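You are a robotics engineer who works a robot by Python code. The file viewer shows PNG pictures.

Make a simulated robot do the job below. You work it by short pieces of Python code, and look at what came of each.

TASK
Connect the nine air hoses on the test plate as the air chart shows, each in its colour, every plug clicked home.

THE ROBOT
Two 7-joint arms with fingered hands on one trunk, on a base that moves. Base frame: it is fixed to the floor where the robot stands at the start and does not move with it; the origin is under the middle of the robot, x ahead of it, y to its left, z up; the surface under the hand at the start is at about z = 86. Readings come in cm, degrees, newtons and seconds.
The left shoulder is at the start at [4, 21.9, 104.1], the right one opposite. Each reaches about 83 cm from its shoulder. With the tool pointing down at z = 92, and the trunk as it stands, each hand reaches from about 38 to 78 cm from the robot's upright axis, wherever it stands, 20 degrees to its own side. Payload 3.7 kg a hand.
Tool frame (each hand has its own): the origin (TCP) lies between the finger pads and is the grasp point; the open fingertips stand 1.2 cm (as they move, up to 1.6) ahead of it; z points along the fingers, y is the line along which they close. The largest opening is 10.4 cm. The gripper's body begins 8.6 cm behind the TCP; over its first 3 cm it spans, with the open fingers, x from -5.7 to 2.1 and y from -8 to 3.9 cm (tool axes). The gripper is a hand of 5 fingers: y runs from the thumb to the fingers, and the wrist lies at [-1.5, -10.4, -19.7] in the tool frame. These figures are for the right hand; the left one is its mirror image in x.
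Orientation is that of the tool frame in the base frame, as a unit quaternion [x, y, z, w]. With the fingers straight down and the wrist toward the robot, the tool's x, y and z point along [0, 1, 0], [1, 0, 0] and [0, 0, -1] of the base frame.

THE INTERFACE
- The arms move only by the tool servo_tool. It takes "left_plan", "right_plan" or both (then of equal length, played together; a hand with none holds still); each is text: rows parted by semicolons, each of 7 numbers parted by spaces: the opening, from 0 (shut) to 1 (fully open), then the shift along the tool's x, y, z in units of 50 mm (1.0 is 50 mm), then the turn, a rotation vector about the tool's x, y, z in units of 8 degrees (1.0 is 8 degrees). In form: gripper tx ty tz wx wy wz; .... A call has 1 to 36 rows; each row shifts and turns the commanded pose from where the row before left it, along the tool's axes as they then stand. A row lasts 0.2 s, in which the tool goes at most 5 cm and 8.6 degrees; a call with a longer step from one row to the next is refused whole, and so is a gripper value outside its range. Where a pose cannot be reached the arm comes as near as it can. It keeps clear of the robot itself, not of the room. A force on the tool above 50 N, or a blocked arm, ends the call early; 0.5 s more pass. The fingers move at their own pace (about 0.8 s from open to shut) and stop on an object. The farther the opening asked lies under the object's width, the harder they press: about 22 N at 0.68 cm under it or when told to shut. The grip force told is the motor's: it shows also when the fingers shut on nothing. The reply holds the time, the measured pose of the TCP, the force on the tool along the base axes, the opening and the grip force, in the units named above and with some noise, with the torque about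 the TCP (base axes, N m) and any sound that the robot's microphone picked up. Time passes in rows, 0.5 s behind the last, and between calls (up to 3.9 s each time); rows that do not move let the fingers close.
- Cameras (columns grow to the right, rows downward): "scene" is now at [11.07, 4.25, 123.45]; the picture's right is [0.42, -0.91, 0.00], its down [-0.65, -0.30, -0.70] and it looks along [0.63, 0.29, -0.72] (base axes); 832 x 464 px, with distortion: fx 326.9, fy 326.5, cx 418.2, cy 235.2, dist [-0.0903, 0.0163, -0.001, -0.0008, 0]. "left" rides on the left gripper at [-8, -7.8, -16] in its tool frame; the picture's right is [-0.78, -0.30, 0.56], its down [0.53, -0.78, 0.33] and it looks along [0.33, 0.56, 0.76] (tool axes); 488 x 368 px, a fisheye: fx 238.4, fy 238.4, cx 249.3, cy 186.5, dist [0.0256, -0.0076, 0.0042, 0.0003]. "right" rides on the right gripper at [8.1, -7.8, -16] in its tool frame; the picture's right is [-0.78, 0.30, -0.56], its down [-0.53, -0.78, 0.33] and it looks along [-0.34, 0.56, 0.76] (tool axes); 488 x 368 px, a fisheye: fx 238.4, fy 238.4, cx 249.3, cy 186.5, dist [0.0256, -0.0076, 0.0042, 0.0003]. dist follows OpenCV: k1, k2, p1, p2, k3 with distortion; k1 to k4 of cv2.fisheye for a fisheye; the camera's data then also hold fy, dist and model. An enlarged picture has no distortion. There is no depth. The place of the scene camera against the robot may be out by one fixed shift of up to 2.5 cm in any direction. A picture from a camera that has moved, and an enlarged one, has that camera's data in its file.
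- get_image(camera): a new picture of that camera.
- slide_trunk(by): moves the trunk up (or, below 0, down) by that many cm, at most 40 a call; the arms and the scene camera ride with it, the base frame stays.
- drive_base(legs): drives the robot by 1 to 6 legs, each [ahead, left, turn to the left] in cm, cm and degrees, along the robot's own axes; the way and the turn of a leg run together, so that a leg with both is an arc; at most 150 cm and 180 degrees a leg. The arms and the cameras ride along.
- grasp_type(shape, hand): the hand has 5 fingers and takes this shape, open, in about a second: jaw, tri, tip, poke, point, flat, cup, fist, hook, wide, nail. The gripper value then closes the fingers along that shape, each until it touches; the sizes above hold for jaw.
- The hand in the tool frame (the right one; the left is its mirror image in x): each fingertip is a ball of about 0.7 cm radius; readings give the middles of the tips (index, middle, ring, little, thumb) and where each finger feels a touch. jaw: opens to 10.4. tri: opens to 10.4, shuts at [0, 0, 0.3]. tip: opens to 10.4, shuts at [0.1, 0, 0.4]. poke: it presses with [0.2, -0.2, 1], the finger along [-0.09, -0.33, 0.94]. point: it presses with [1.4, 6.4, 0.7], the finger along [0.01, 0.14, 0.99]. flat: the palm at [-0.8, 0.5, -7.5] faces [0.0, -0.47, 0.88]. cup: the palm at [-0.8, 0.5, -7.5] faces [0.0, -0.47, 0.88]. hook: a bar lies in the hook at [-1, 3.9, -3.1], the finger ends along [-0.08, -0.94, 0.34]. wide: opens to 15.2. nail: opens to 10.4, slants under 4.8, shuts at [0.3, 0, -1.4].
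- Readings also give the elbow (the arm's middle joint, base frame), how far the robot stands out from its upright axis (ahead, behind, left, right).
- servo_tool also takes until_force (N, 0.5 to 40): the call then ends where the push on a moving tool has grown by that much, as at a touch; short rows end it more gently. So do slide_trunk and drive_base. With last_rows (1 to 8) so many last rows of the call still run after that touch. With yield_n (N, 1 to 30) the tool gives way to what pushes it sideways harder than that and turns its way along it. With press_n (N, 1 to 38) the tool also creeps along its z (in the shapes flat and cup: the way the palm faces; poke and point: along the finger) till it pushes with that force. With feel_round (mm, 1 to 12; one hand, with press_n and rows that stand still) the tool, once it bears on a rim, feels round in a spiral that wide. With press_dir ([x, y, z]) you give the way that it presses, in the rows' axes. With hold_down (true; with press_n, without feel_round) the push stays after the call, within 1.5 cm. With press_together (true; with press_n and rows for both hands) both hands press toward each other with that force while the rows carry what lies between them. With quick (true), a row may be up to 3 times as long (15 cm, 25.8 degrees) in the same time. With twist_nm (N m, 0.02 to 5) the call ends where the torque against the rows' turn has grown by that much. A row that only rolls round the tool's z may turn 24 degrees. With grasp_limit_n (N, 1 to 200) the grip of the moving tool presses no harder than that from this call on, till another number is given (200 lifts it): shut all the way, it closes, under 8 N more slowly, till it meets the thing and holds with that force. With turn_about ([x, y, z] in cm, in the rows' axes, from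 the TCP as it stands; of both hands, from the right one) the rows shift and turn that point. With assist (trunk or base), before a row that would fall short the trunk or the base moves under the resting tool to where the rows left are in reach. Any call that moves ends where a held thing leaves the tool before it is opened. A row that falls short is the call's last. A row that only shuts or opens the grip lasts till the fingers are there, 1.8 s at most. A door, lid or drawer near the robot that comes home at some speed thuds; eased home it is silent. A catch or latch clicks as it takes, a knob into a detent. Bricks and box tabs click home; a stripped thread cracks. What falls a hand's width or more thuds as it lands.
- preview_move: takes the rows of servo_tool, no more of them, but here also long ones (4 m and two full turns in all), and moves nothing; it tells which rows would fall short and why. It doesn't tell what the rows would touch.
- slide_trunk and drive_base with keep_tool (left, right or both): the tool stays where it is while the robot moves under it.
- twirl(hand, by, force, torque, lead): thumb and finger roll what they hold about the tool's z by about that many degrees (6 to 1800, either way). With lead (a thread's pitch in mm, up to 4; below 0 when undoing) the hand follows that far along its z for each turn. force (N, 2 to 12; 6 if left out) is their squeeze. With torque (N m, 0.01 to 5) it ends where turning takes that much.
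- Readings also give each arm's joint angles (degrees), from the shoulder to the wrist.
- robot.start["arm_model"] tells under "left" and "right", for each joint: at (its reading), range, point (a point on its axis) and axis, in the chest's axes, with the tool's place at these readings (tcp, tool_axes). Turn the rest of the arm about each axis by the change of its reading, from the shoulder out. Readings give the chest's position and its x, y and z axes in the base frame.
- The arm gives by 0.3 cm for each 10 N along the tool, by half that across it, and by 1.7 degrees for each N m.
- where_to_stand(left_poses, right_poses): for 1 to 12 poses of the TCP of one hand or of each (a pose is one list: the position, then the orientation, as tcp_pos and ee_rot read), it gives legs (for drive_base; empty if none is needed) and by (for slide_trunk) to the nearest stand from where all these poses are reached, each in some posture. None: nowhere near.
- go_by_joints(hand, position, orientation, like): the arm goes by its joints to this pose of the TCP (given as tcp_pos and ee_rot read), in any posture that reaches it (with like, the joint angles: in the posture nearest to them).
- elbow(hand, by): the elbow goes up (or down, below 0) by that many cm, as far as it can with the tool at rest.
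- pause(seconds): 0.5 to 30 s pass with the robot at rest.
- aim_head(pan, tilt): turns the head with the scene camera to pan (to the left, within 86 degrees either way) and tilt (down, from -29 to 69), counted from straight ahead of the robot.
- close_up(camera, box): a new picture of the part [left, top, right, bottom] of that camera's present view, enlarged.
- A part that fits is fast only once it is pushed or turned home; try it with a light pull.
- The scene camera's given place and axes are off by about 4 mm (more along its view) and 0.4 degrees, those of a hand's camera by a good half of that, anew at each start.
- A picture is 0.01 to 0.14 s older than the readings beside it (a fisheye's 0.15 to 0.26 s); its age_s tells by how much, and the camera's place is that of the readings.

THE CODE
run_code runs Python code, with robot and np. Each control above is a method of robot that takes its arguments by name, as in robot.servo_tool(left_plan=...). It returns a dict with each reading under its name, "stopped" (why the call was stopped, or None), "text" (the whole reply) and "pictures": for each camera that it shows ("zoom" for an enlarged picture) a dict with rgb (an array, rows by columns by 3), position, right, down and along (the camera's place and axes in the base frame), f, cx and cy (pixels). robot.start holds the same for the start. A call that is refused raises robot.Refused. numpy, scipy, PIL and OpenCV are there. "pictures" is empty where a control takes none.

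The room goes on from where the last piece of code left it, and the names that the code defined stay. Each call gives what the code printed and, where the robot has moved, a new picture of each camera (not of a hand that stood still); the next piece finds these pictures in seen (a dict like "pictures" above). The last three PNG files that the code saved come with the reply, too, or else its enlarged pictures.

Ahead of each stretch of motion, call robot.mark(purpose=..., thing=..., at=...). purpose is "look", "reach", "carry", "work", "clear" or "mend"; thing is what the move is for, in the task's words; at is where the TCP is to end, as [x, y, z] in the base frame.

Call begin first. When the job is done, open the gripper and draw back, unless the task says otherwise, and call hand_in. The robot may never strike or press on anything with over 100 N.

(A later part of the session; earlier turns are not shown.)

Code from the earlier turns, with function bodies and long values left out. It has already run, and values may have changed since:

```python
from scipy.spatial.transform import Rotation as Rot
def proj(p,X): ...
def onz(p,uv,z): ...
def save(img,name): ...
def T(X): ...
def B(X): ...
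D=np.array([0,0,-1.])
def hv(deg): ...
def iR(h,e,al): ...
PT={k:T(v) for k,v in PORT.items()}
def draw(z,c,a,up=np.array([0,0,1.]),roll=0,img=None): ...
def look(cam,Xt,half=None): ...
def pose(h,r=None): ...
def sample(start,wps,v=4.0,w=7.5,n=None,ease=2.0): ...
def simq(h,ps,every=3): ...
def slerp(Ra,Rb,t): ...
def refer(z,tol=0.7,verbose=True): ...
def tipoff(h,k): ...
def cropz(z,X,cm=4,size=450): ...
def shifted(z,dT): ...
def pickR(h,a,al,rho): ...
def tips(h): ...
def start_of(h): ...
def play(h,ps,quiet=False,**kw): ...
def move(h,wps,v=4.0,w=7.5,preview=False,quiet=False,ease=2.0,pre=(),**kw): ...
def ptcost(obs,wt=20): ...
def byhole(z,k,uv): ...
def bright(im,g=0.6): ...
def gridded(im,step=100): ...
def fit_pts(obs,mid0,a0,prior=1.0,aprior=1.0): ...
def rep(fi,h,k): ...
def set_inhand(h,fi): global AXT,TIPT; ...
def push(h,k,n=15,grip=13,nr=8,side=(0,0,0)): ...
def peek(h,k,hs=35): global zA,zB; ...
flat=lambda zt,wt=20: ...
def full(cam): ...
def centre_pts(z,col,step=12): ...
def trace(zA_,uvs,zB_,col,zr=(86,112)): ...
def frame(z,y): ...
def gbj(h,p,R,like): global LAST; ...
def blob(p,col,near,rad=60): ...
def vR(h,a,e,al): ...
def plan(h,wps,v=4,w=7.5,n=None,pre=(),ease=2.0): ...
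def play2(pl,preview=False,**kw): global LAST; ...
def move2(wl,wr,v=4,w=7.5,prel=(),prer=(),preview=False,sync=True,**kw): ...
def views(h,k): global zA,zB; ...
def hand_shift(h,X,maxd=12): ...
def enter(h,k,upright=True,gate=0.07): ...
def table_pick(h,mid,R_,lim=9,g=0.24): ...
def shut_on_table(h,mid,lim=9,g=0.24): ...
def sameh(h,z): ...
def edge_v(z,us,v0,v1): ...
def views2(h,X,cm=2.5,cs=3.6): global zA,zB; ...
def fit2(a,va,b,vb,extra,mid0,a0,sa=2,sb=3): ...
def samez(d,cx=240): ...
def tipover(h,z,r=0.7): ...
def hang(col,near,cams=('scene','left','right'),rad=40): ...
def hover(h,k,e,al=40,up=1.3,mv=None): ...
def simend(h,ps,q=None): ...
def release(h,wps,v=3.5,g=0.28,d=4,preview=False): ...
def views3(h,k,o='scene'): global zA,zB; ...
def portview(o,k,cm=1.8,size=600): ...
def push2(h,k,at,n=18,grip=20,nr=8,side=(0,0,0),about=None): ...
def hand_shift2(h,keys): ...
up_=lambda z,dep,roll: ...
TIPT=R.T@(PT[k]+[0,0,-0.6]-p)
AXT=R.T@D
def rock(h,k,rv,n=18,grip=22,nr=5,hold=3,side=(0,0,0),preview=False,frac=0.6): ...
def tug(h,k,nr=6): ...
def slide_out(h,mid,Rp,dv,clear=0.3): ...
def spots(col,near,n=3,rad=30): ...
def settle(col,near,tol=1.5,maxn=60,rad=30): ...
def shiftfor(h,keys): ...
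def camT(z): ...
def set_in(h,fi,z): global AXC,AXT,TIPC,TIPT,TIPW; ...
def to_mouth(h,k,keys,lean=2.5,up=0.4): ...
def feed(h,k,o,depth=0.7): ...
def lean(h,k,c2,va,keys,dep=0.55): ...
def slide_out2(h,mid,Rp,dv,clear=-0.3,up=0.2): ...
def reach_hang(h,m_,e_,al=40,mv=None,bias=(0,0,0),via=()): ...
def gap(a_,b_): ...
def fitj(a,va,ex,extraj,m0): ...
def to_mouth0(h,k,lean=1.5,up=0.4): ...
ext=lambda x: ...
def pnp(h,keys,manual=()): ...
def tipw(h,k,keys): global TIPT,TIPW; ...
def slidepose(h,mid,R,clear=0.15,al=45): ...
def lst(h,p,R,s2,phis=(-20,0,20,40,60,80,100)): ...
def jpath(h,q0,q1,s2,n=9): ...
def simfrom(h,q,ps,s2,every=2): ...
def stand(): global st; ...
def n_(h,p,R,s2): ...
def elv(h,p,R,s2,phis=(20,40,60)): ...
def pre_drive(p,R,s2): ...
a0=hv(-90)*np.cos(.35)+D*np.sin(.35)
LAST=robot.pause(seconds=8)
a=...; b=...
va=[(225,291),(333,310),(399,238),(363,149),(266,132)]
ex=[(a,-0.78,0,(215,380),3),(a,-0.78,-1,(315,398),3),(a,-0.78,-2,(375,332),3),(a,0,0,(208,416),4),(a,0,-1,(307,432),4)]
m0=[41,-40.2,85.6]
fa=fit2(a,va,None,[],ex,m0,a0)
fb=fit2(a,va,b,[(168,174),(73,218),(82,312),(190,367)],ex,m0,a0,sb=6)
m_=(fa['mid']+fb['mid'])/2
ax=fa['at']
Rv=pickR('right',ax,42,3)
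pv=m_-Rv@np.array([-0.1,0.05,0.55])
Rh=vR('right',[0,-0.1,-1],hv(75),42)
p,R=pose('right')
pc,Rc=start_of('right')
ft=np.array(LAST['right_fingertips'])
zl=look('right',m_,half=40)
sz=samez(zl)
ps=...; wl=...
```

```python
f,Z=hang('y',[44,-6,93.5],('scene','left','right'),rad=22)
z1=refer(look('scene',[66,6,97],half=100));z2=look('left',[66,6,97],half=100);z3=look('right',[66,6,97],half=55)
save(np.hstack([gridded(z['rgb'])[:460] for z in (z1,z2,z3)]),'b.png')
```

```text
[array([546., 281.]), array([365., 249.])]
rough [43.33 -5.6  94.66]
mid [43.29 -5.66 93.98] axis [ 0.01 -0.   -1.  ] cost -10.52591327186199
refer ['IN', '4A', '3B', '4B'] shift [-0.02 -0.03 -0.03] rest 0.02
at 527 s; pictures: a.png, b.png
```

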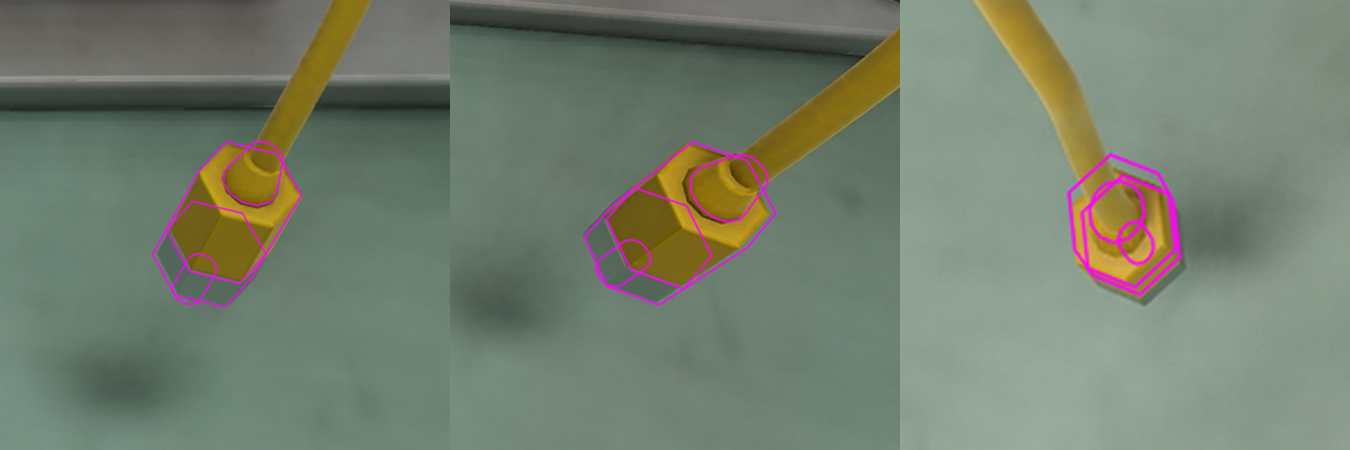

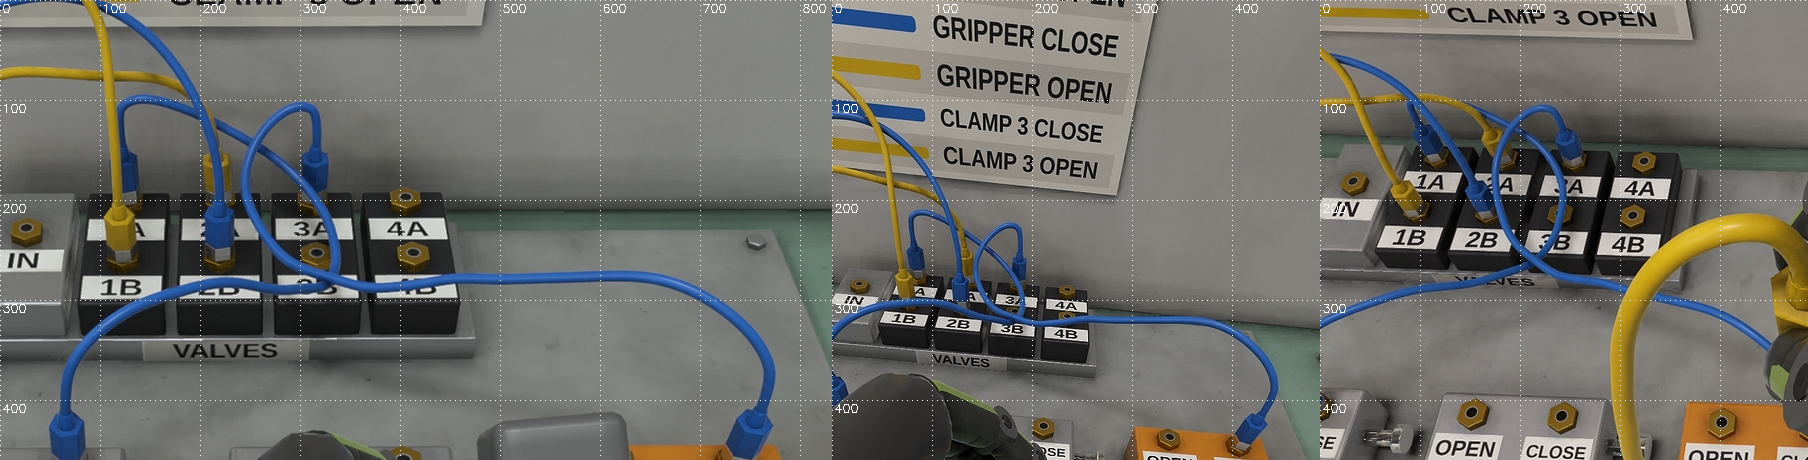

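```python
P3=[(300,106),(262,130),(246,185),(262,232),(300,265),(370,286),(450,279),(550,277),(650,280),(720,305),(768,365)]
trace(z1,P3,z3,'b',zr=(90,108));print();trace(z1,P3,z2,'b',zr=(90,108));print()
trace(z1,[(280,163),(320,200),(335,240),(328,272),(290,289),(220,284)],z3,'b',zr=(90,108))
m_=f['mid'];e=reach_hang('left',m_,-70)
```

```text
(300, 106) [[75.3, 11.0, 98.0], [73.8, 11.1, 99.0], [71.9, 11.2, 100.3], [66.2, 11.5, 104.1]]
(262, 130) [[76.8, 13.0, 95.5], [75.8, 13.0, 96.2], [74.5, 13.0, 97.1], [68.3, 13.2, 101.4]]
(246, 185) [[77.8, 13.8, 91.1], [72.0, 13.9, 95.5], [69.0, 13.9, 97.7]]
(262, 232) [[69.1, 13.1, 94.7], [56.8, 13.4, 104.7]]
(300, 265) [[66.4, 11.2, 94.8], [60.6, 11.6, 99.8]]
(370, 286) [[63.9, 8.0, 95.6]]
(450, 279) [[62.5, 4.5, 97.3]]
(550, 277) []
(650, 280) [[59.4, -3.5, 99.9]]
(720, 305) [[57.7, -6.1, 99.9]]
(768, 365) []

(300, 106) [[84.2, 10.5, 92.1], [75.6, 11.0, 97.8]]
(262, 130) [[74.8, 13.0, 96.9]]
(246, 185) [[71.4, 13.9, 95.9], [63.3, 13.9, 102.0], [59.2, 14.0, 105.1]]
(262, 232) [[72.5, 13.0, 92.0], [69.5, 13.1, 94.4], [69.0, 13.1, 94.8], [68.0, 13.1, 95.6], [60.7, 13.3, 101.5]]
(300, 265) [[72.0, 10.9, 90.1], [67.3, 11.2, 94.1], [61.5, 11.5, 99.0], [58.9, 11.7, 101.2], [54.1, 12.0, 105.3]]
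(370, 286) [[64.4, 7.9, 95.2], [57.1, 8.9, 101.6]]
(450, 279) [[62.6, 4.5, 97.2]]
(550, 277) [[60.7, 0.5, 98.9]]
(650, 280) [[58.8, -3.2, 100.4]]
(720, 305) [[58.1, -6.3, 99.6]]
(768, 365) [[56.4, -8.4, 97.7]]

(280, 163) [[79.2, 11.8, 91.6], [74.9, 12.0, 94.7], [69.6, 12.2, 98.6], [67.0, 12.3, 100.5]]
(320, 200) [[72.6, 9.9, 94.0], [65.5, 10.5, 99.5], [56.3, 11.2, 106.6]]
(335, 240) [[69.7, 9.3, 93.7], [64.4, 9.8, 98.0], [59.3, 10.3, 102.2]]
(328, 272) [[68.4, 9.6, 92.7], [65.2, 9.9, 95.4], [62.6, 10.2, 97.6]]
(290, 289) [[67.3, 11.6, 92.5], [62.7, 11.9, 96.5]]
(220, 284) [[60.6, 15.1, 98.7]]
t=529.5 left p=[43.11 -5.31 94.66] F=[0.82 0.02 0.1 ] tq=[-0.02  0.    0.  ] w=3.2 gf=0.0 q=[  63.    3.  -92.  113.   11. -102.  143.] el=[ 41.  31. 106.] stop=None
    ['right_touch: [[0.67, 0.92, 0.2], [-0.49, 0.85, 0.8], -, -, [0.3, -0.52, 0.27]]', "left joints allow a turn about the tool's z of: [360.0, -50.0]"]
    err [ 0.18 -0.07 -0.18] 0.4
[0.14 0.04 0.78]
[288.28 265.  ] [282.8 271.5]
at 530 s; pictures: scene, left, b.png
```

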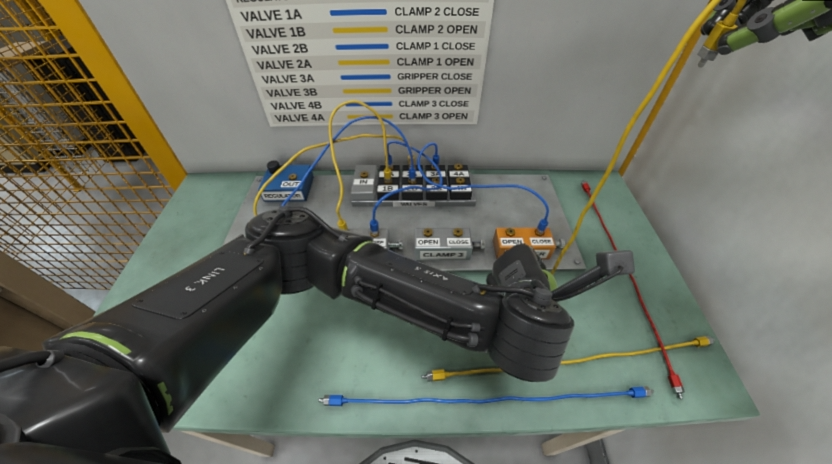

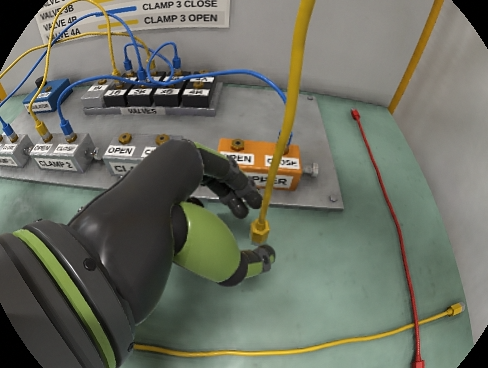

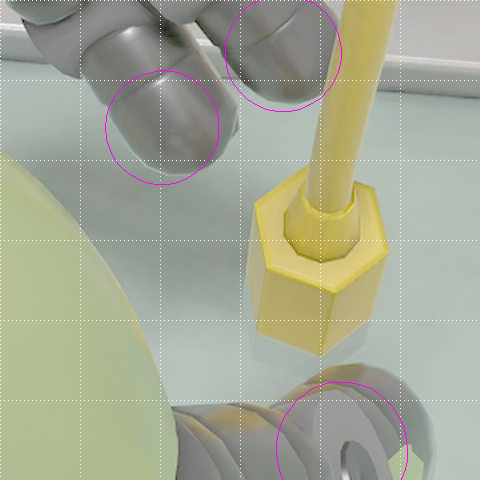

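```python
pc,Rc=start_of('left');q=pc+Rc@np.array([0,-0.15,0.2]);play('left',[(q,Rc,0.3),(q,Rc,0.3),(q,Rc,0.2),(q,Rc,0)],grasp_limit_n=13);print(LAST['left_fingertips'])
zl=look('left',m_,half=40);sz=samez(zl);save(tipover('left',sz),'b.png')
pr,Rr=hover('right','3B',70,34,up=2.2,mv=np.array([0.1,0.4,0.8]));pr=pr+[0,-3,0];pl0,Rl0=start_of('left');pr0,Rr0=start_of('right')
Rl=iR('left',hv(-62),40)
wr=[(np.array([59,-5,115]),slerp(Rr0,Rr,0.6),0),(pr+[-0.8,-2.5,5],Rr,0),(pr,Rr,0)]
wl_=[(np.array([45,7,98]),slerp(Rl0,Rl,0.6),0),(np.array([48.5,16,100.5]),Rl,0)]
b_=plan('right',wr,3.2);n=len(b_);a_=plan('left',wl_,3.2,n=n-4);a_+= [a_[-1]]*4
print(gap(a_,b_));print([int(np.linalg.norm(x[0]-y[0])) for x,y in zip(a_,b_)])
simq('right',b_);simq('left',a_);play2({'left':a_,'right':b_},True)
```

```text
t=531.7 left p=[43.02 -5.61 94.49] F=[ 0.24  1.07 -0.3 ] tq=[-0.02 -0.04  0.01] w=0.73 gf=8.9 q=[  63.    3.  -92.  113.   10. -101.  144.] el=[ 41.  30. 105.] stop=None
    ['left_mean force: [-0.09, 0.03, 0.0]', 'left_touch: [[-0.81, 0.58, 0.38], [0.54, 0.52, 0.9], -, -, [-0.1, -0.77, 0.37]]', 'right_mean force: [-0.2, 0.06, -0.74]', 'right_touch: [[0.58, 0.9, 0.28], [-0.53, 0.78, 0.74], -, -, [0.29, -0.47, 0.35]]', "left joints allow a turn about the tool's z of: [130.0, -50.0]"]
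    err [ 0.17  0.05 -0.17] 0.4
[[-0.92, 1.03, 0.41], [0.91, 1.05, 0.46], [2.53, -0.67, -5.53], [3.71, -0.75, -6.13], [0.03, -1.24, 0.33]]
[21, 20, 20, 21, 22, 23, 24, 25, 24, 24, 24, 24, 24, 24, 23, 22, 21]
[35, 33, 31, 29, 28, 26, 25, 25, 24, 24, 24, 24, 24, 24, 24, 24, 24]
0 True [ 88.  55. -35. 113.  89. -94.  73.] [ 20. -36. 121.]
3 True [ 82.  50. -41. 111.  78. -86.  73.] [ 22. -34. 118.]
6 True [ 77.  42. -48. 105.  66. -79.  73.] [ 26. -32. 116.]
9 True [ 73.  32. -54.  95.  56. -72.  73.] [ 29. -28. 113.]
12 True [ 71.  21. -59.  81.  48. -64.  73.] [ 32. -22. 111.]
15 True [ 66.  14. -63.  71.  41. -56.  75.] [ 33. -18. 108.]
16 True [ 66.  13. -63.  70.  40. -56.  75.] [ 33. -18. 108.]
0 True [  63.    4.  -92.  114.   11. -101.  143.] [ 41.  31. 106.]
3 True [  64.   12.  -90.  124.   12. -105.  144.] [ 42.  35. 106.]
6 True [  65.   23.  -87.  133.   14. -106.  144.] [ 42.  41. 107.]
9 True [  66.   35.  -84.  140.   18. -103.  142.] [ 41.  47. 109.]
12 True [ 67.  44. -81. 142.  21. -98. 140.] [ 39.  52. 111.]
15 True [ 67.  44. -81. 142.  21. -98. 140.] [ 39.  52. 111.]
16 True [ 67.  44. -81. 142.  21. -98. 140.] [ 39.  52. 111.]
17 rows ['every row is in reach']
at 532 s; pictures: scene, left, b.png
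```

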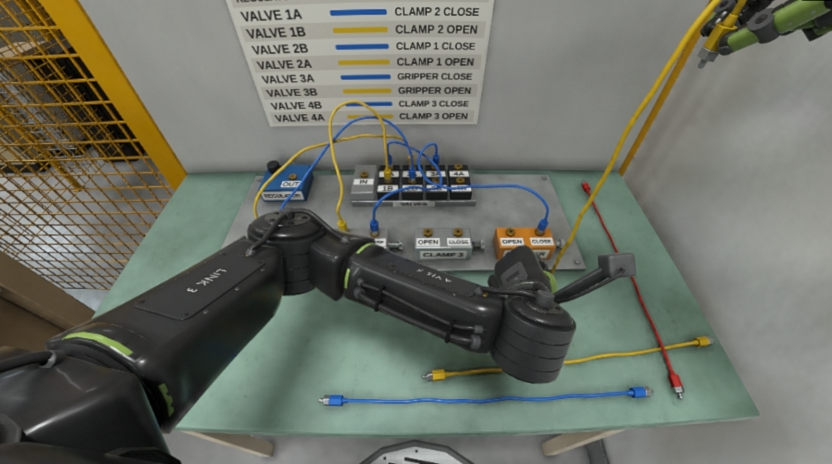

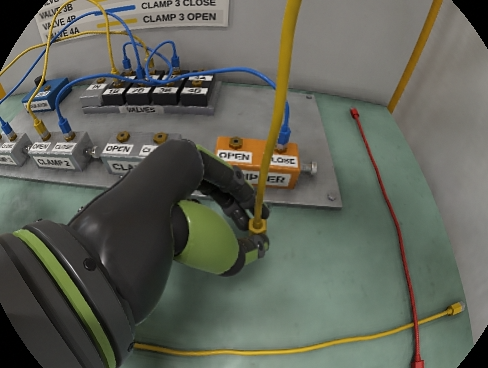

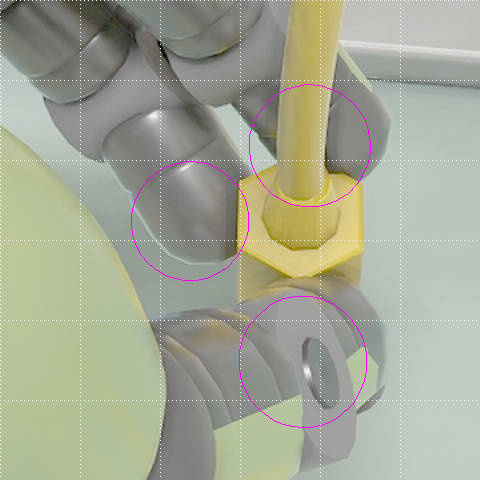

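```python
p,R=pose('left');m0=p+R@np.array([0.3,0,0.8])
va=[(240,194),(240,253),(304,280),(364,246),(360,187)]
fh=fit2(sz,va,None,[],[(sz,None,-1,(240,297),2),(sz,None,-3,(360,288),2)],m0,D,sa=1.5);rep(fh,'left','GO')
save(draw(sz,fh['c'],fh['a'],fh['up'],fh['roll'],bright(sz['rgb'],.7)),'a.png')
for t in tips('left'): print((t-fh['mid'])@fh['at'])
z3=look('right',m0,half=20);save(z3['rgb'],'b.png')
```

```text
cost 3.6 axis [-0.1  -0.1  -0.99] | tool mid [ 0.16 -0.02  1.18] axis [ 0.59 -0.14  0.79] | tip-port [-13.34  -3.18  -0.46]
-1.3950998161544108
-0.2695657962007647
-0.5823563219837686
at 532 s; pictures: a.png, b.png
```

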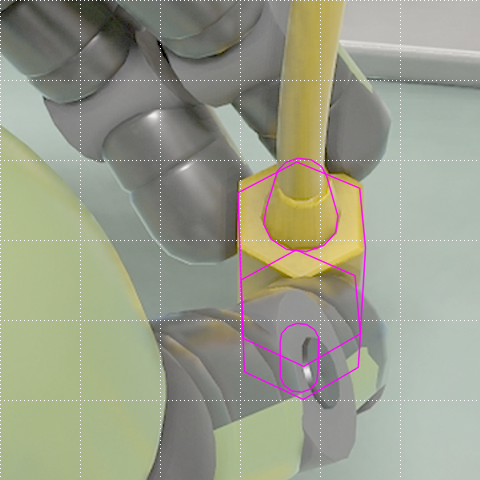

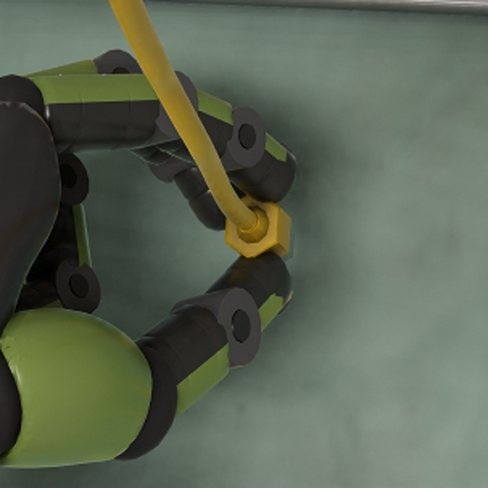

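```python
pc,Rc=start_of('left');q=pc+[0,0,-0.5]+Rc@np.array([0,0.1,0]);robot.mark(purpose='mend',thing='free plug of the yellow hose',at=B(q).round(1).tolist())
play('left',[(pc,Rc,0.24),(q,Rc,0.24),(q,Rc,0.24),(q,Rc,0.24),(q,Rc,0)],grasp_limit_n=13);print(LAST['left_fingertips'])
zl=look('left',m_,half=40);sz=samez(zl);save(tipover('left',sz),'b.png')
```

```text
t=535.3 left p=[43.13 -5.51 93.92] F=[-0.13 -0.59 -0.4 ] tq=[0.01 0.01 0.03] w=0.74 gf=12.9 q=[  63.    3.  -93.  112.   11. -101.  144.] el=[ 41.  30. 106.] stop=None
    ['left_mean force: [-0.1, -0.01, -0.15]', 'left_touch: [[-0.83, 0.83, 0.33], [0.45, 0.66, 1.07], -, -, [-0.12, -0.58, 0.37]]', 'right_mean force: [-0.06, 0.07, -0.57]', 'right_touch: [[0.61, 0.95, 0.39], [-0.47, 0.88, 0.75], -, -, [0.2, -0.42, 0.3]]', "left joints allow a turn about the tool's z of: [360.0, -50.0]"]
    err [ 0.16 -0.01 -0.1 ] 0.4
[[-0.87, 1.26, 0.46], [0.81, 0.96, 0.4], [2.45, -0.72, -6.07], [3.52, -0.82, -6.76], [0.03, -1.06, 0.34]]
at 535 s; pictures: scene, left, b.png
```

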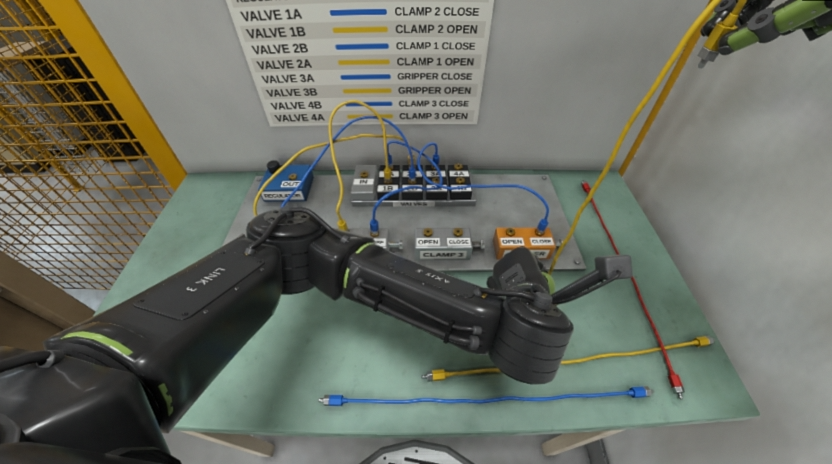

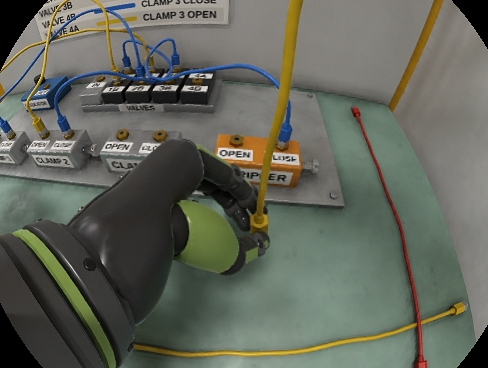

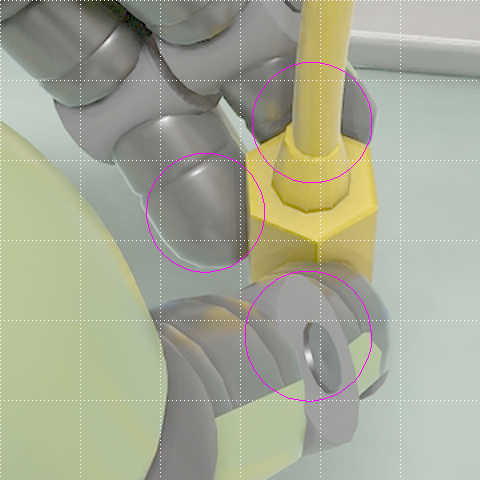

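```python
pl0,Rl0=start_of('left');wl_=[(np.array([45,7,98]),slerp(Rl0,Rl,0.6),0),(np.array([48.5,15.5,100]),Rl,0)]
pr,Rr=hover('right','3B',70,34,up=1.6,mv=np.array([0.1,0.4,0.8]));pr=pr+[0,-2.8,0]
wr=[(np.array([59,-5,115]),slerp(Rr0,Rr,0.6),0),(pr+[-0.5,-2.0,5],Rr,0),(pr,Rr,0)]
b_=plan('right',wr,3.0);n=len(b_);a_=plan('left',wl_,3.2,n=n-4);a_+= [a_[-1]]*4
robot.mark(purpose='carry',thing='yellow hose to valve 3B',at=B(pr).round(1).tolist())
play2({'left':a_,'right':b_});print(LAST['right_fingertips'],LAST['left_fingertips'])
MIDT=np.array([0.1,0.4,0.8]);c1,c2=views3('right','3B','scene')
p,R=pose('right');X=p+R@MIDT;zl=refer(look('left',X+[0,0,-1],half=30));c3=cropz(zl,B(X+[0,0,-0.5]),3.6,600);save(gridded(bright(c3['rgb'],.7)),'b.png')
```

```text
t=540.1 left p=[ 48.3   15.25 100.19] F=[-0.89 -0.32  0.  ] tq=[0.   0.02 0.03] w=0.79 gf=13.3 q=[ 67.  41. -83. 142.  20. -99. 141.] el=[ 39.  51. 111.] stop=None
    ['left_touch: [[-0.78, 0.77, 0.38], [0.54, 0.68, 1.07], -, -, [0.02, -0.67, 0.46]]', 'right_touch: [[0.68, 0.95, 0.28], [-0.51, 0.73, 0.73], -, -, [0.27, -0.46, 0.33]]', "left joints allow a turn about the tool's z of: [360.0, -40.0]", "right joints allow a turn about the tool's z of: [70.0, -30.0]"]
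    err [ 0.2   0.25 -0.19] 0.44
t=540.1 right p=[70.9   6.81 96.2 ] F=[ 0.22 -0.87 -1.1 ] tq=[-0.01 -0.02  0.  ] w=0.88 gf=13.3 q=[ 65.  13. -62.  70.  40. -56.  74.] el=[ 33. -18. 108.] stop=None
    ['left_touch: [[-0.78, 0.77, 0.38], [0.54, 0.68, 1.07], -, -, [0.02, -0.67, 0.46]]', 'right_touch: [[0.68, 0.95, 0.28], [-0.51, 0.73, 0.73], -, -, [0.27, -0.46, 0.33]]', "left joints allow a turn about the tool's z of: [360.0, -40.0]", "right joints allow a turn about the tool's z of: [70.0, -30.0]"]
    err [-0.3   0.11 -0.02] 0.28
[[0.88, 1.22, 0.42], [-0.9, 1.02, 0.29], [-2.52, -0.39, -6.61], [-3.65, -0.5, -7.1], [0.12, -1.02, 0.21]] [[-0.82, 1.13, 0.36], [0.96, 0.91, 0.45], [2.51, -0.38, -6.57], [3.6, -0.51, -7.11], [0.13, -1.28, 0.27]]
refer ['3B', '4B'] shift [-0.01 -0.02 -0.01] rest 0.01
refer ['3B', '4B'] shift [0.04 0.06 0.03] rest 0.01
at 540 s; pictures: scene, right, left, a.png, b.png
```

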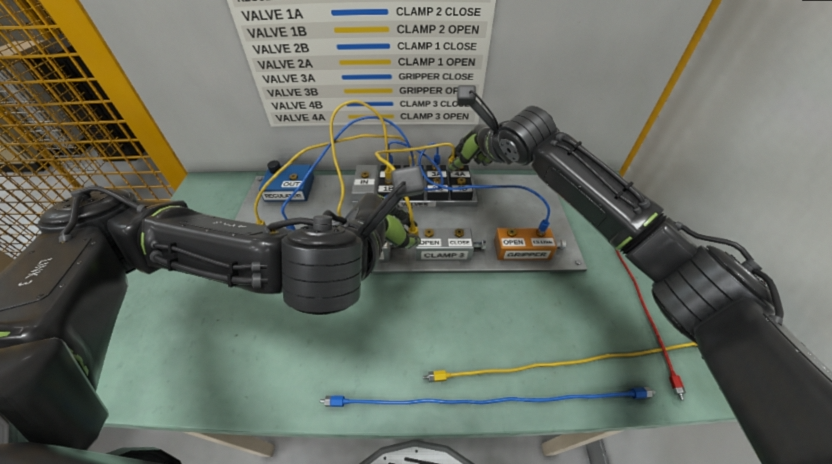

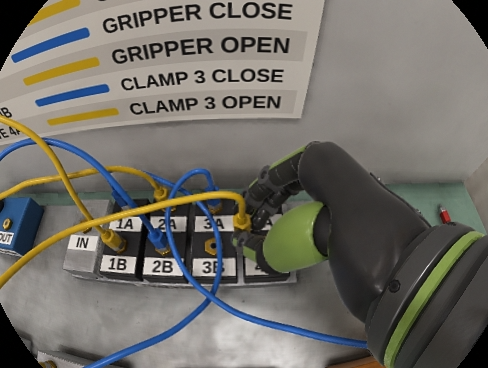

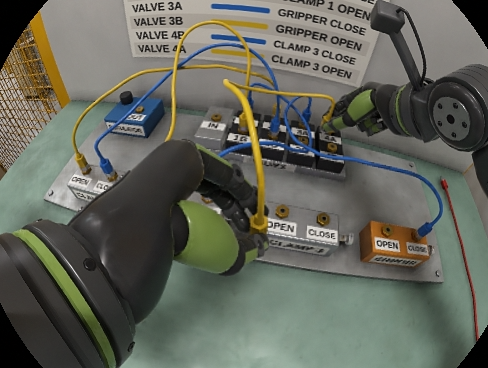

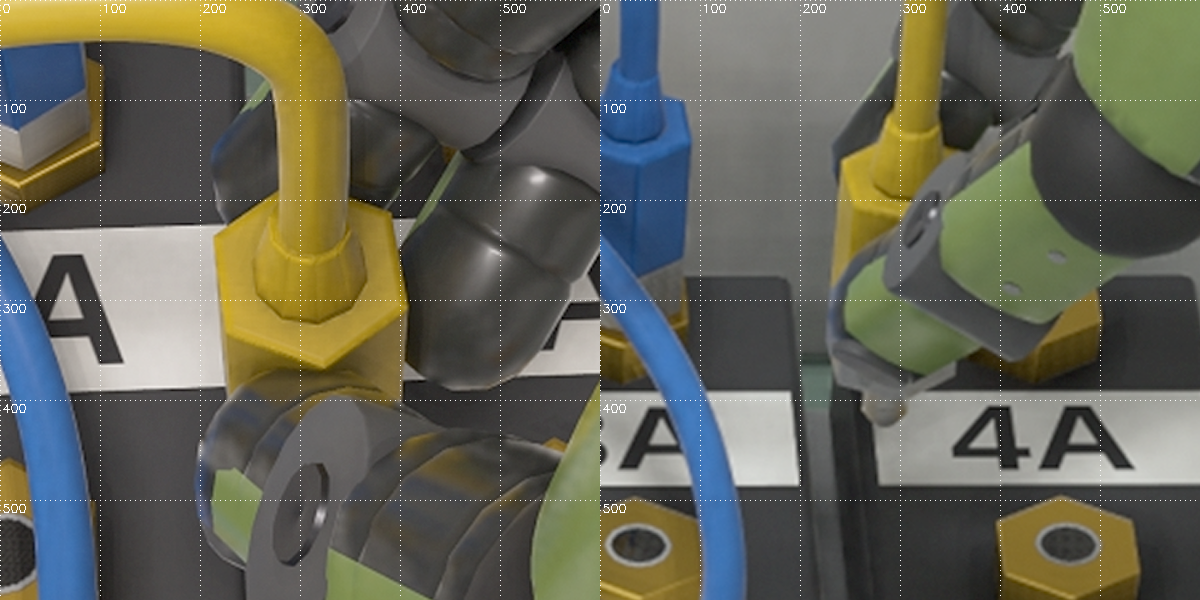

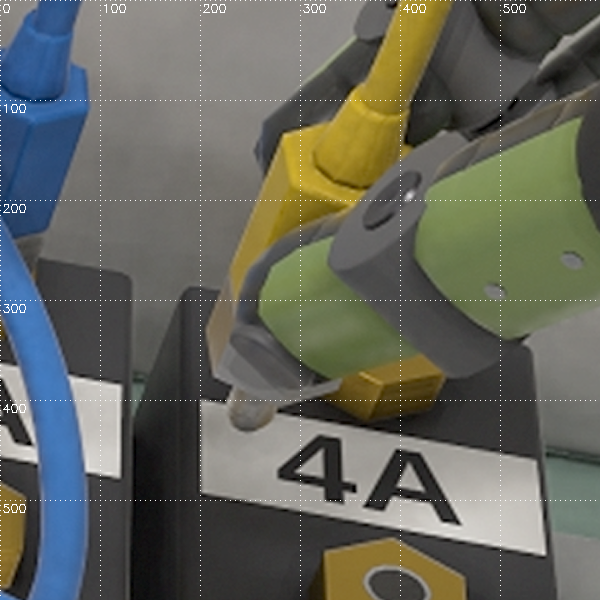

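```python
p,R=pose('right');m0=p+R@MIDT
fx=pnp('right',['3B','IN','4B']);c1s=fx(c1)
va=[(215,235),(224,326),(323,368),(407,306),(391,211)]
fh=fit2(c1s,va,None,[],[(c1s,None,-1,(228,395),3),(c1s,None,-3,(402,390),3)],m0,D);rep(fh,'right','3B')
fi=fit2(c1s,va,c2,[(241,159),(247,203)],[(c2,0.85,None,(284,408),2),(c3,0.85,None,(250,412),2)],m0,D);rep(fi,'right','3B')
save(np.hstack([draw(z,fi['c'],fi['a'],fi['up'],fi['roll'],bright(z['rgb'],.7)) for z in (c1s,c2,c3)]),'a.png')
z1=refer(look('scene',[70,10,94],half=40));z3=fx(look('right',[70,10,94],half=60));z2=refer(look('left',[70,10,94],half=36))
save(np.hstack([gridded(z['rgb'])[:460] for z in (z1,z3,z2)]),'b.png')
```

```text
pnp [] shift [0. 0. 0.] rot [0. 0. 0.] rest []
cost 2.5 axis [ 0.02 -0.   -1.  ] | tool mid [ 0.11 -0.09  0.34] axis [-0.55  0.02  0.83] | tip-port [-0.21 -2.98  2.01]
cost 47.3 axis [ 0.07  0.04 -1.  ] | tool mid [0.13 0.03 0.53] axis [-0.5   0.06  0.86] | tip-port [ 0.07 -2.81  1.87]
refer ['3B', '4B'] shift [-0.01 -0.01 -0.01] rest 0.01
refer ['3B', '4B'] shift [0.03 0.04 0.02] rest 0.01
at 540 s; pictures: a.png, b.png
```

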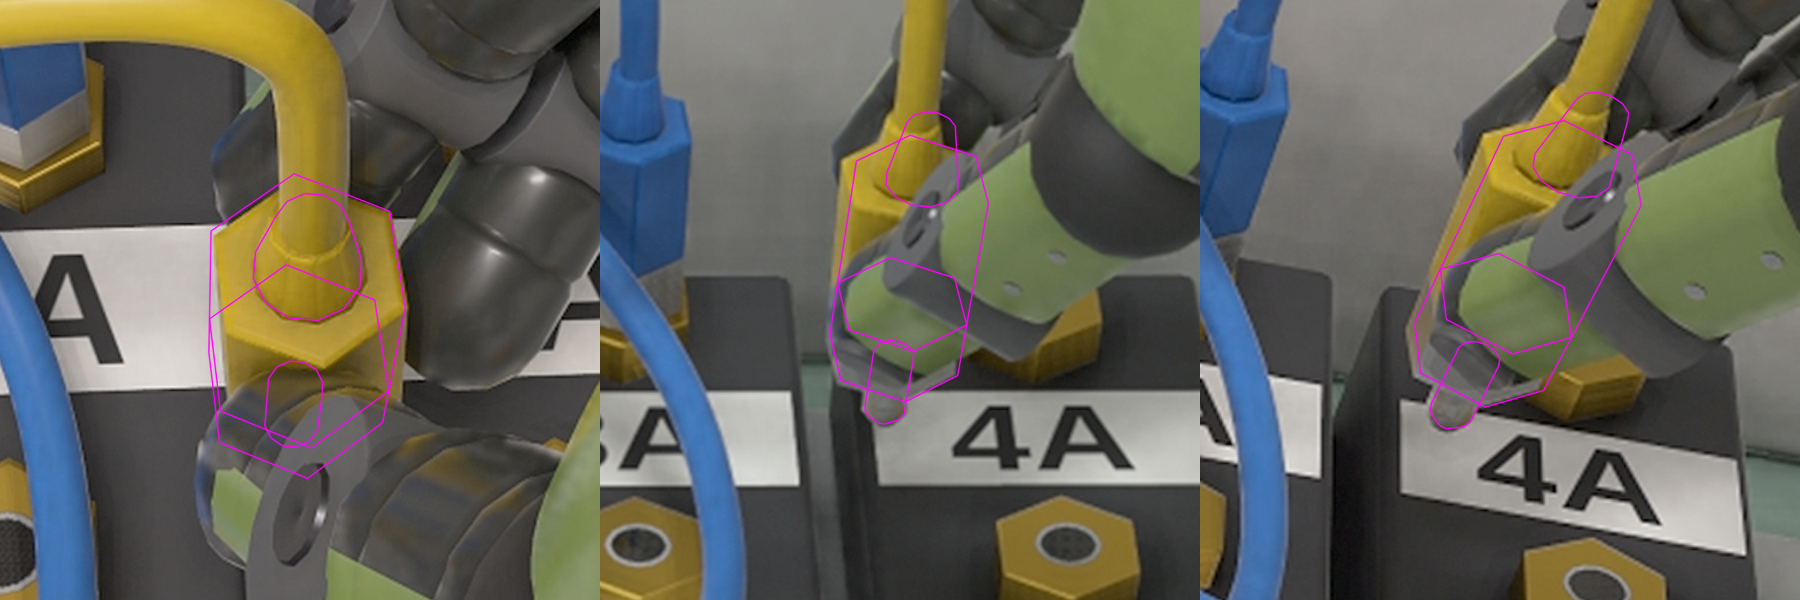

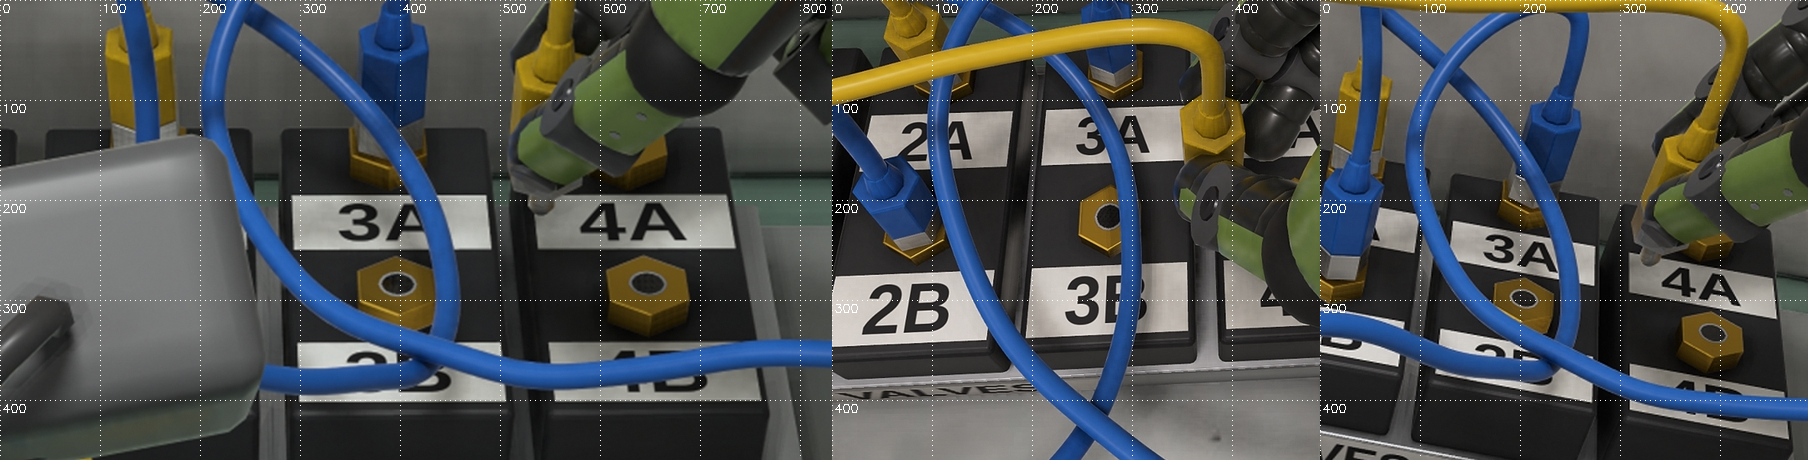

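```python
z3s=byhole(z3,'3B',(277,217))
def samefix(zref,zs): 
    Rm=np.array([zs[n] for n in('right','down','along')]).T@np.array([zref[n] for n in('right','down','along')])
    def fx(z):
        q=dict(z)
        for n in('right','down','along'): q[n]=Rm@z[n]
        return q
    return fx
fx=samefix(z3,z3s);c1s=fx(c1)
fi=fit2(c1s,va,c2,[(241,159),(247,203)],[(c2,0.85,None,(284,408),2),(c3,0.85,None,(250,412),2),(c1s,None,-1,(228,395),3),(c1s,None,-3,(402,390),3)],m0,D);rep(fi,'right','3B')
trace(z1,[(330,65),(370,110),(410,170),(435,220),(448,280),(445,320)],z3s,'b',zr=(91,100))
trace(z1,[(215,100),(230,195),(280,270),(350,320),(480,368)],z3s,'b',zr=(91,100))
```

```text
hole shift [0.26 0.11 0.11]
cost 17.8 axis [ 0.05  0.   -1.  ] | tool mid [0.12 0.31 0.76] axis [-0.54  0.05  0.84] | tip-port [ 0.34 -2.88  1.67]
(330, 65) [[74.4, 11.5, 94.8], [68.0, 11.8, 99.5]]
(370, 110) [[75.8, 10.5, 92.6], [74.2, 10.6, 93.8], [73.7, 10.7, 94.2], [66.7, 11.1, 99.5]]
(410, 170) [[72.6, 9.9, 93.5], [65.8, 10.4, 98.8]]
(435, 220) [[71.1, 9.4, 93.4], [70.3, 9.5, 94.0], [65.4, 9.9, 98.0], [64.0, 10.1, 99.1]]
(448, 280) [[69.2, 9.2, 93.4], [65.3, 9.6, 96.7]]
(445, 320) [[68.7, 9.3, 92.8], [68.3, 9.3, 93.1], [65.9, 9.6, 95.2], [65.3, 9.6, 95.7]]
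(215, 100) [[72.6, 13.9, 95.3], [71.9, 13.9, 95.8], [69.5, 13.9, 97.6]]
(230, 195) [[70.5, 13.6, 94.5]]
(280, 270) [[68.4, 12.6, 94.3]]
(350, 320) [[66.7, 11.3, 94.5]]
(480, 368) [[64.9, 9.0, 94.9]]
at 540 s; pictures: none, as the robot has not moved
```

```python
set_in('right',fi,c1s)
h='right';k='3B';p,R=pose(h);pc,Rc=start_of(h);y=R[:,1]*[1,1,0];y/=np.linalg.norm(y)
want=D+np.tan(np.radians(1.5))*y;want/=np.linalg.norm(want)
dR=Rot.from_rotvec(np.cross(R@AXT,want)).as_matrix();R2=dR@Rc
q=PT[k]+[0,0,0.36]-dR@R@TIPT+(pc-p)*0.5
robot.mark(purpose='work',thing='plug into port '+k,at=B(q+[0,0,-1.4]).round(1).tolist())
move(h,[(q+[0,-2.2,0.05],R2,0),(q,R2,0)],v=0.6,w=3,ease=1,until_force=3);print(tipoff(h,k))
MIDT=TIPT-2.3*AXT;c1,c2=views3('right','3B','scene')
zl=refer(look('left',PT['3B']+[0,0,2],half=30));c3=cropz(zl,B(PT['3B']+[0,0,2]),3.6,600);save(gridded(bright(c3['rgb'],.7)),'b.png')
```

```text
t=542.1 right p=[70.62  9.67 94.85] F=[-0.31 -0.03  0.5 ] tq=[-0.01  0.05 -0.01] w=0.88 gf=12.9 q=[ 65.   9. -64.  67.  38. -56.  76.] el=[ 33. -15. 108.] stop=None
    ['left_touch: [[-0.85, 0.67, 0.27], [0.61, 0.71, 1.09], -, -, [-0.03, -0.73, 0.37]]', 'right_touch: [[0.65, 0.91, 0.37], [-0.46, 0.77, 0.71], -, -, [0.27, -0.48, 0.24]]', "right joints allow a turn about the tool's z of: [60.0, -40.0]"]
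    err [-0.13  0.11  0.04] 0.23
[-0.02 -0.06  0.3 ]
refer ['4B'] shift [-0.02 -0.03 -0.02] rest 0.0
refer ['4B'] shift [-0.02 -0.07  0.  ] rest 0.0
at 542 s; pictures: scene, right, a.png, b.png
```

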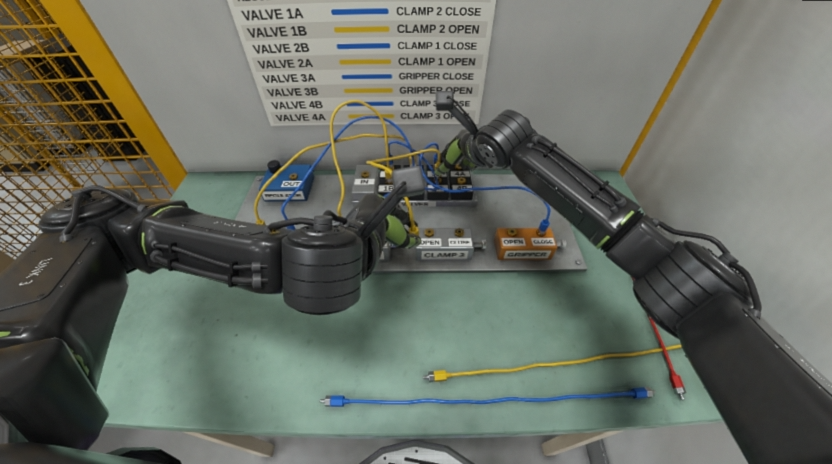

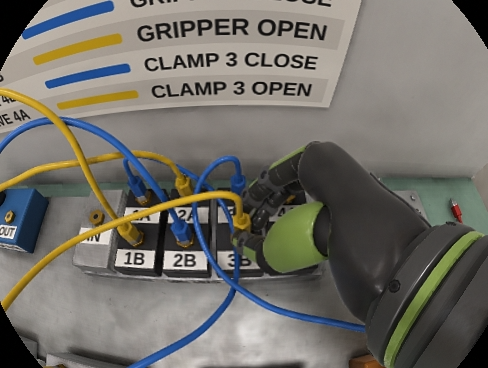

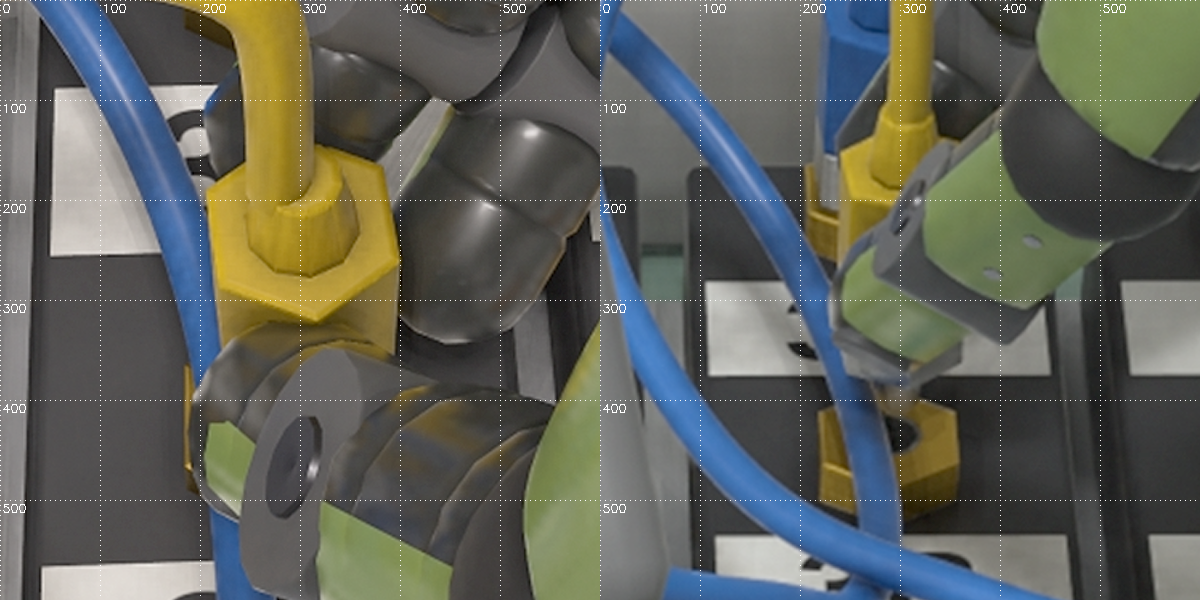

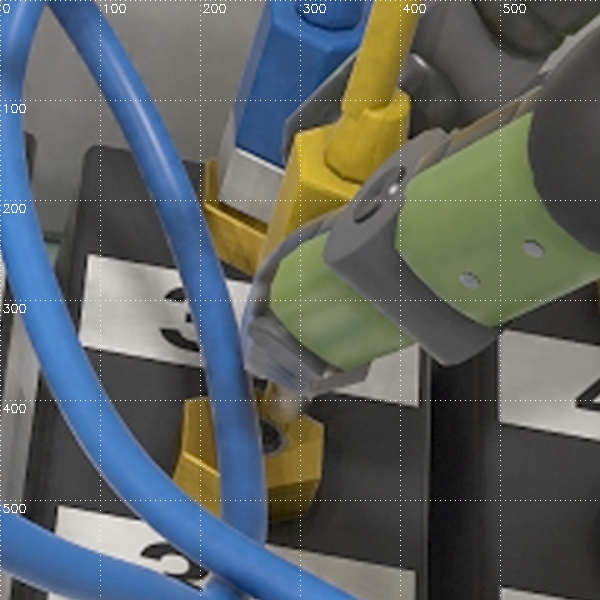

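```python
p,R=pose('right');m0=p+R@MIDT
fx=pnp('right',['IN']);c1s=fx(c1)
va=[(207,187),(215,280),(315,321),(399,259),(384,165)]
fi=fit2(c1s,va,c2,[(240,152),(243,196)],[(c2,0.85,None,(297,403),2),(c3,0.85,None,(285,403),2),(c1s,None,-1,(220,345),3),(c1s,None,-3,(394,345),3)],m0,D);rep(fi,'right','3B')
pts=[(130,150),(170,210),(205,270),(228,330),(250,380),(268,430),(279,480),(280,530)]
trace(c2,pts,c1s,'b',zr=(91,96));print();trace(c2,pts,c3,'b',zr=(91,96))
save(np.hstack([draw(z,fi['c'],fi['a'],fi['up'],fi['roll'],bright(z['rgb'],.7)) for z in (c1s,c2,c3)]),'a.png')
for uv in [(150,160),(185,240),(205,320),(212,370),(232,520)]:
    print(uv,[T(onz(c1s,uv,z_)).round(2).tolist() for z_ in (92.6,93,93.4)])
for uv in pts[1:7]:
    print(uv,[T(onz(c2,uv,z_)).round(2).tolist() for z_ in (92.6,93,93.4)])
```

```text
pnp ['IN'] shift [ 0.04 -0.12 -0.06] rot [-0.22 -0.07 -0.12] rest [0.01]
cost 91.1 axis [ 0.01  0.01 -1.  ] | tool mid [0.03 0.46 0.66] axis [-0.53  0.03  0.85] | tip-port [ 0.04 -0.19  0.34]
(130, 150) [[74.4, 11.9, 93.4]]
(170, 210) [[74.4, 11.4, 92.5], [73.6, 11.5, 93.1]]
(205, 270) [[73.6, 11.0, 92.2], [72.7, 11.1, 92.9]]
(228, 330) [[72.5, 10.8, 92.2]]
(250, 380) [[71.5, 10.5, 92.2]]
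(268, 430) [[69.5, 10.5, 93.1]]
(279, 480) [[69.2, 10.3, 92.6]]
(280, 530) [[69.5, 10.2, 91.6]]

(130, 150) [[77.0, 11.8, 91.4], [73.8, 12.0, 93.9]]
(170, 210) [[74.9, 11.4, 92.1]]
(205, 270) [[73.9, 11.0, 92.0]]
(228, 330) [[72.1, 10.8, 92.5]]
(250, 380) [[71.9, 10.5, 91.9]]
(268, 430) [[71.3, 10.3, 91.6]]
(279, 480) [[69.8, 10.3, 92.1]]
(280, 530) [[68.2, 10.4, 92.7]]
(150, 160) [[73.25, 11.12, 92.6], [73.05, 11.1, 93.0], [72.85, 11.09, 93.4]]
(185, 240) [[72.44, 10.8, 92.6], [72.26, 10.79, 93.0], [72.07, 10.79, 93.4]]
(205, 320) [[71.67, 10.63, 92.6], [71.49, 10.62, 93.0], [71.32, 10.62, 93.4]]
(212, 370) [[71.2, 10.57, 92.6], [71.03, 10.57, 93.0], [70.87, 10.57, 93.4]]
(232, 520) [[69.85, 10.42, 92.6], [69.71, 10.42, 93.0], [69.58, 10.42, 93.4]]
(170, 210) [[74.28, 11.44, 92.6], [73.77, 11.47, 93.0], [73.25, 11.49, 93.4]]
(205, 270) [[73.12, 11.05, 92.6], [72.61, 11.08, 93.0], [72.11, 11.11, 93.4]]
(228, 330) [[71.98, 10.81, 92.6], [71.48, 10.85, 93.0], [70.99, 10.88, 93.4]]
(250, 380) [[71.05, 10.59, 92.6], [70.56, 10.62, 93.0], [70.08, 10.66, 93.4]]
(268, 430) [[70.13, 10.41, 92.6], [69.66, 10.45, 93.0], [69.18, 10.48, 93.4]]
(279, 480) [[69.23, 10.32, 92.6], [68.76, 10.36, 93.0], [68.29, 10.4, 93.4]]
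at 542 s; pictures: a.png
```

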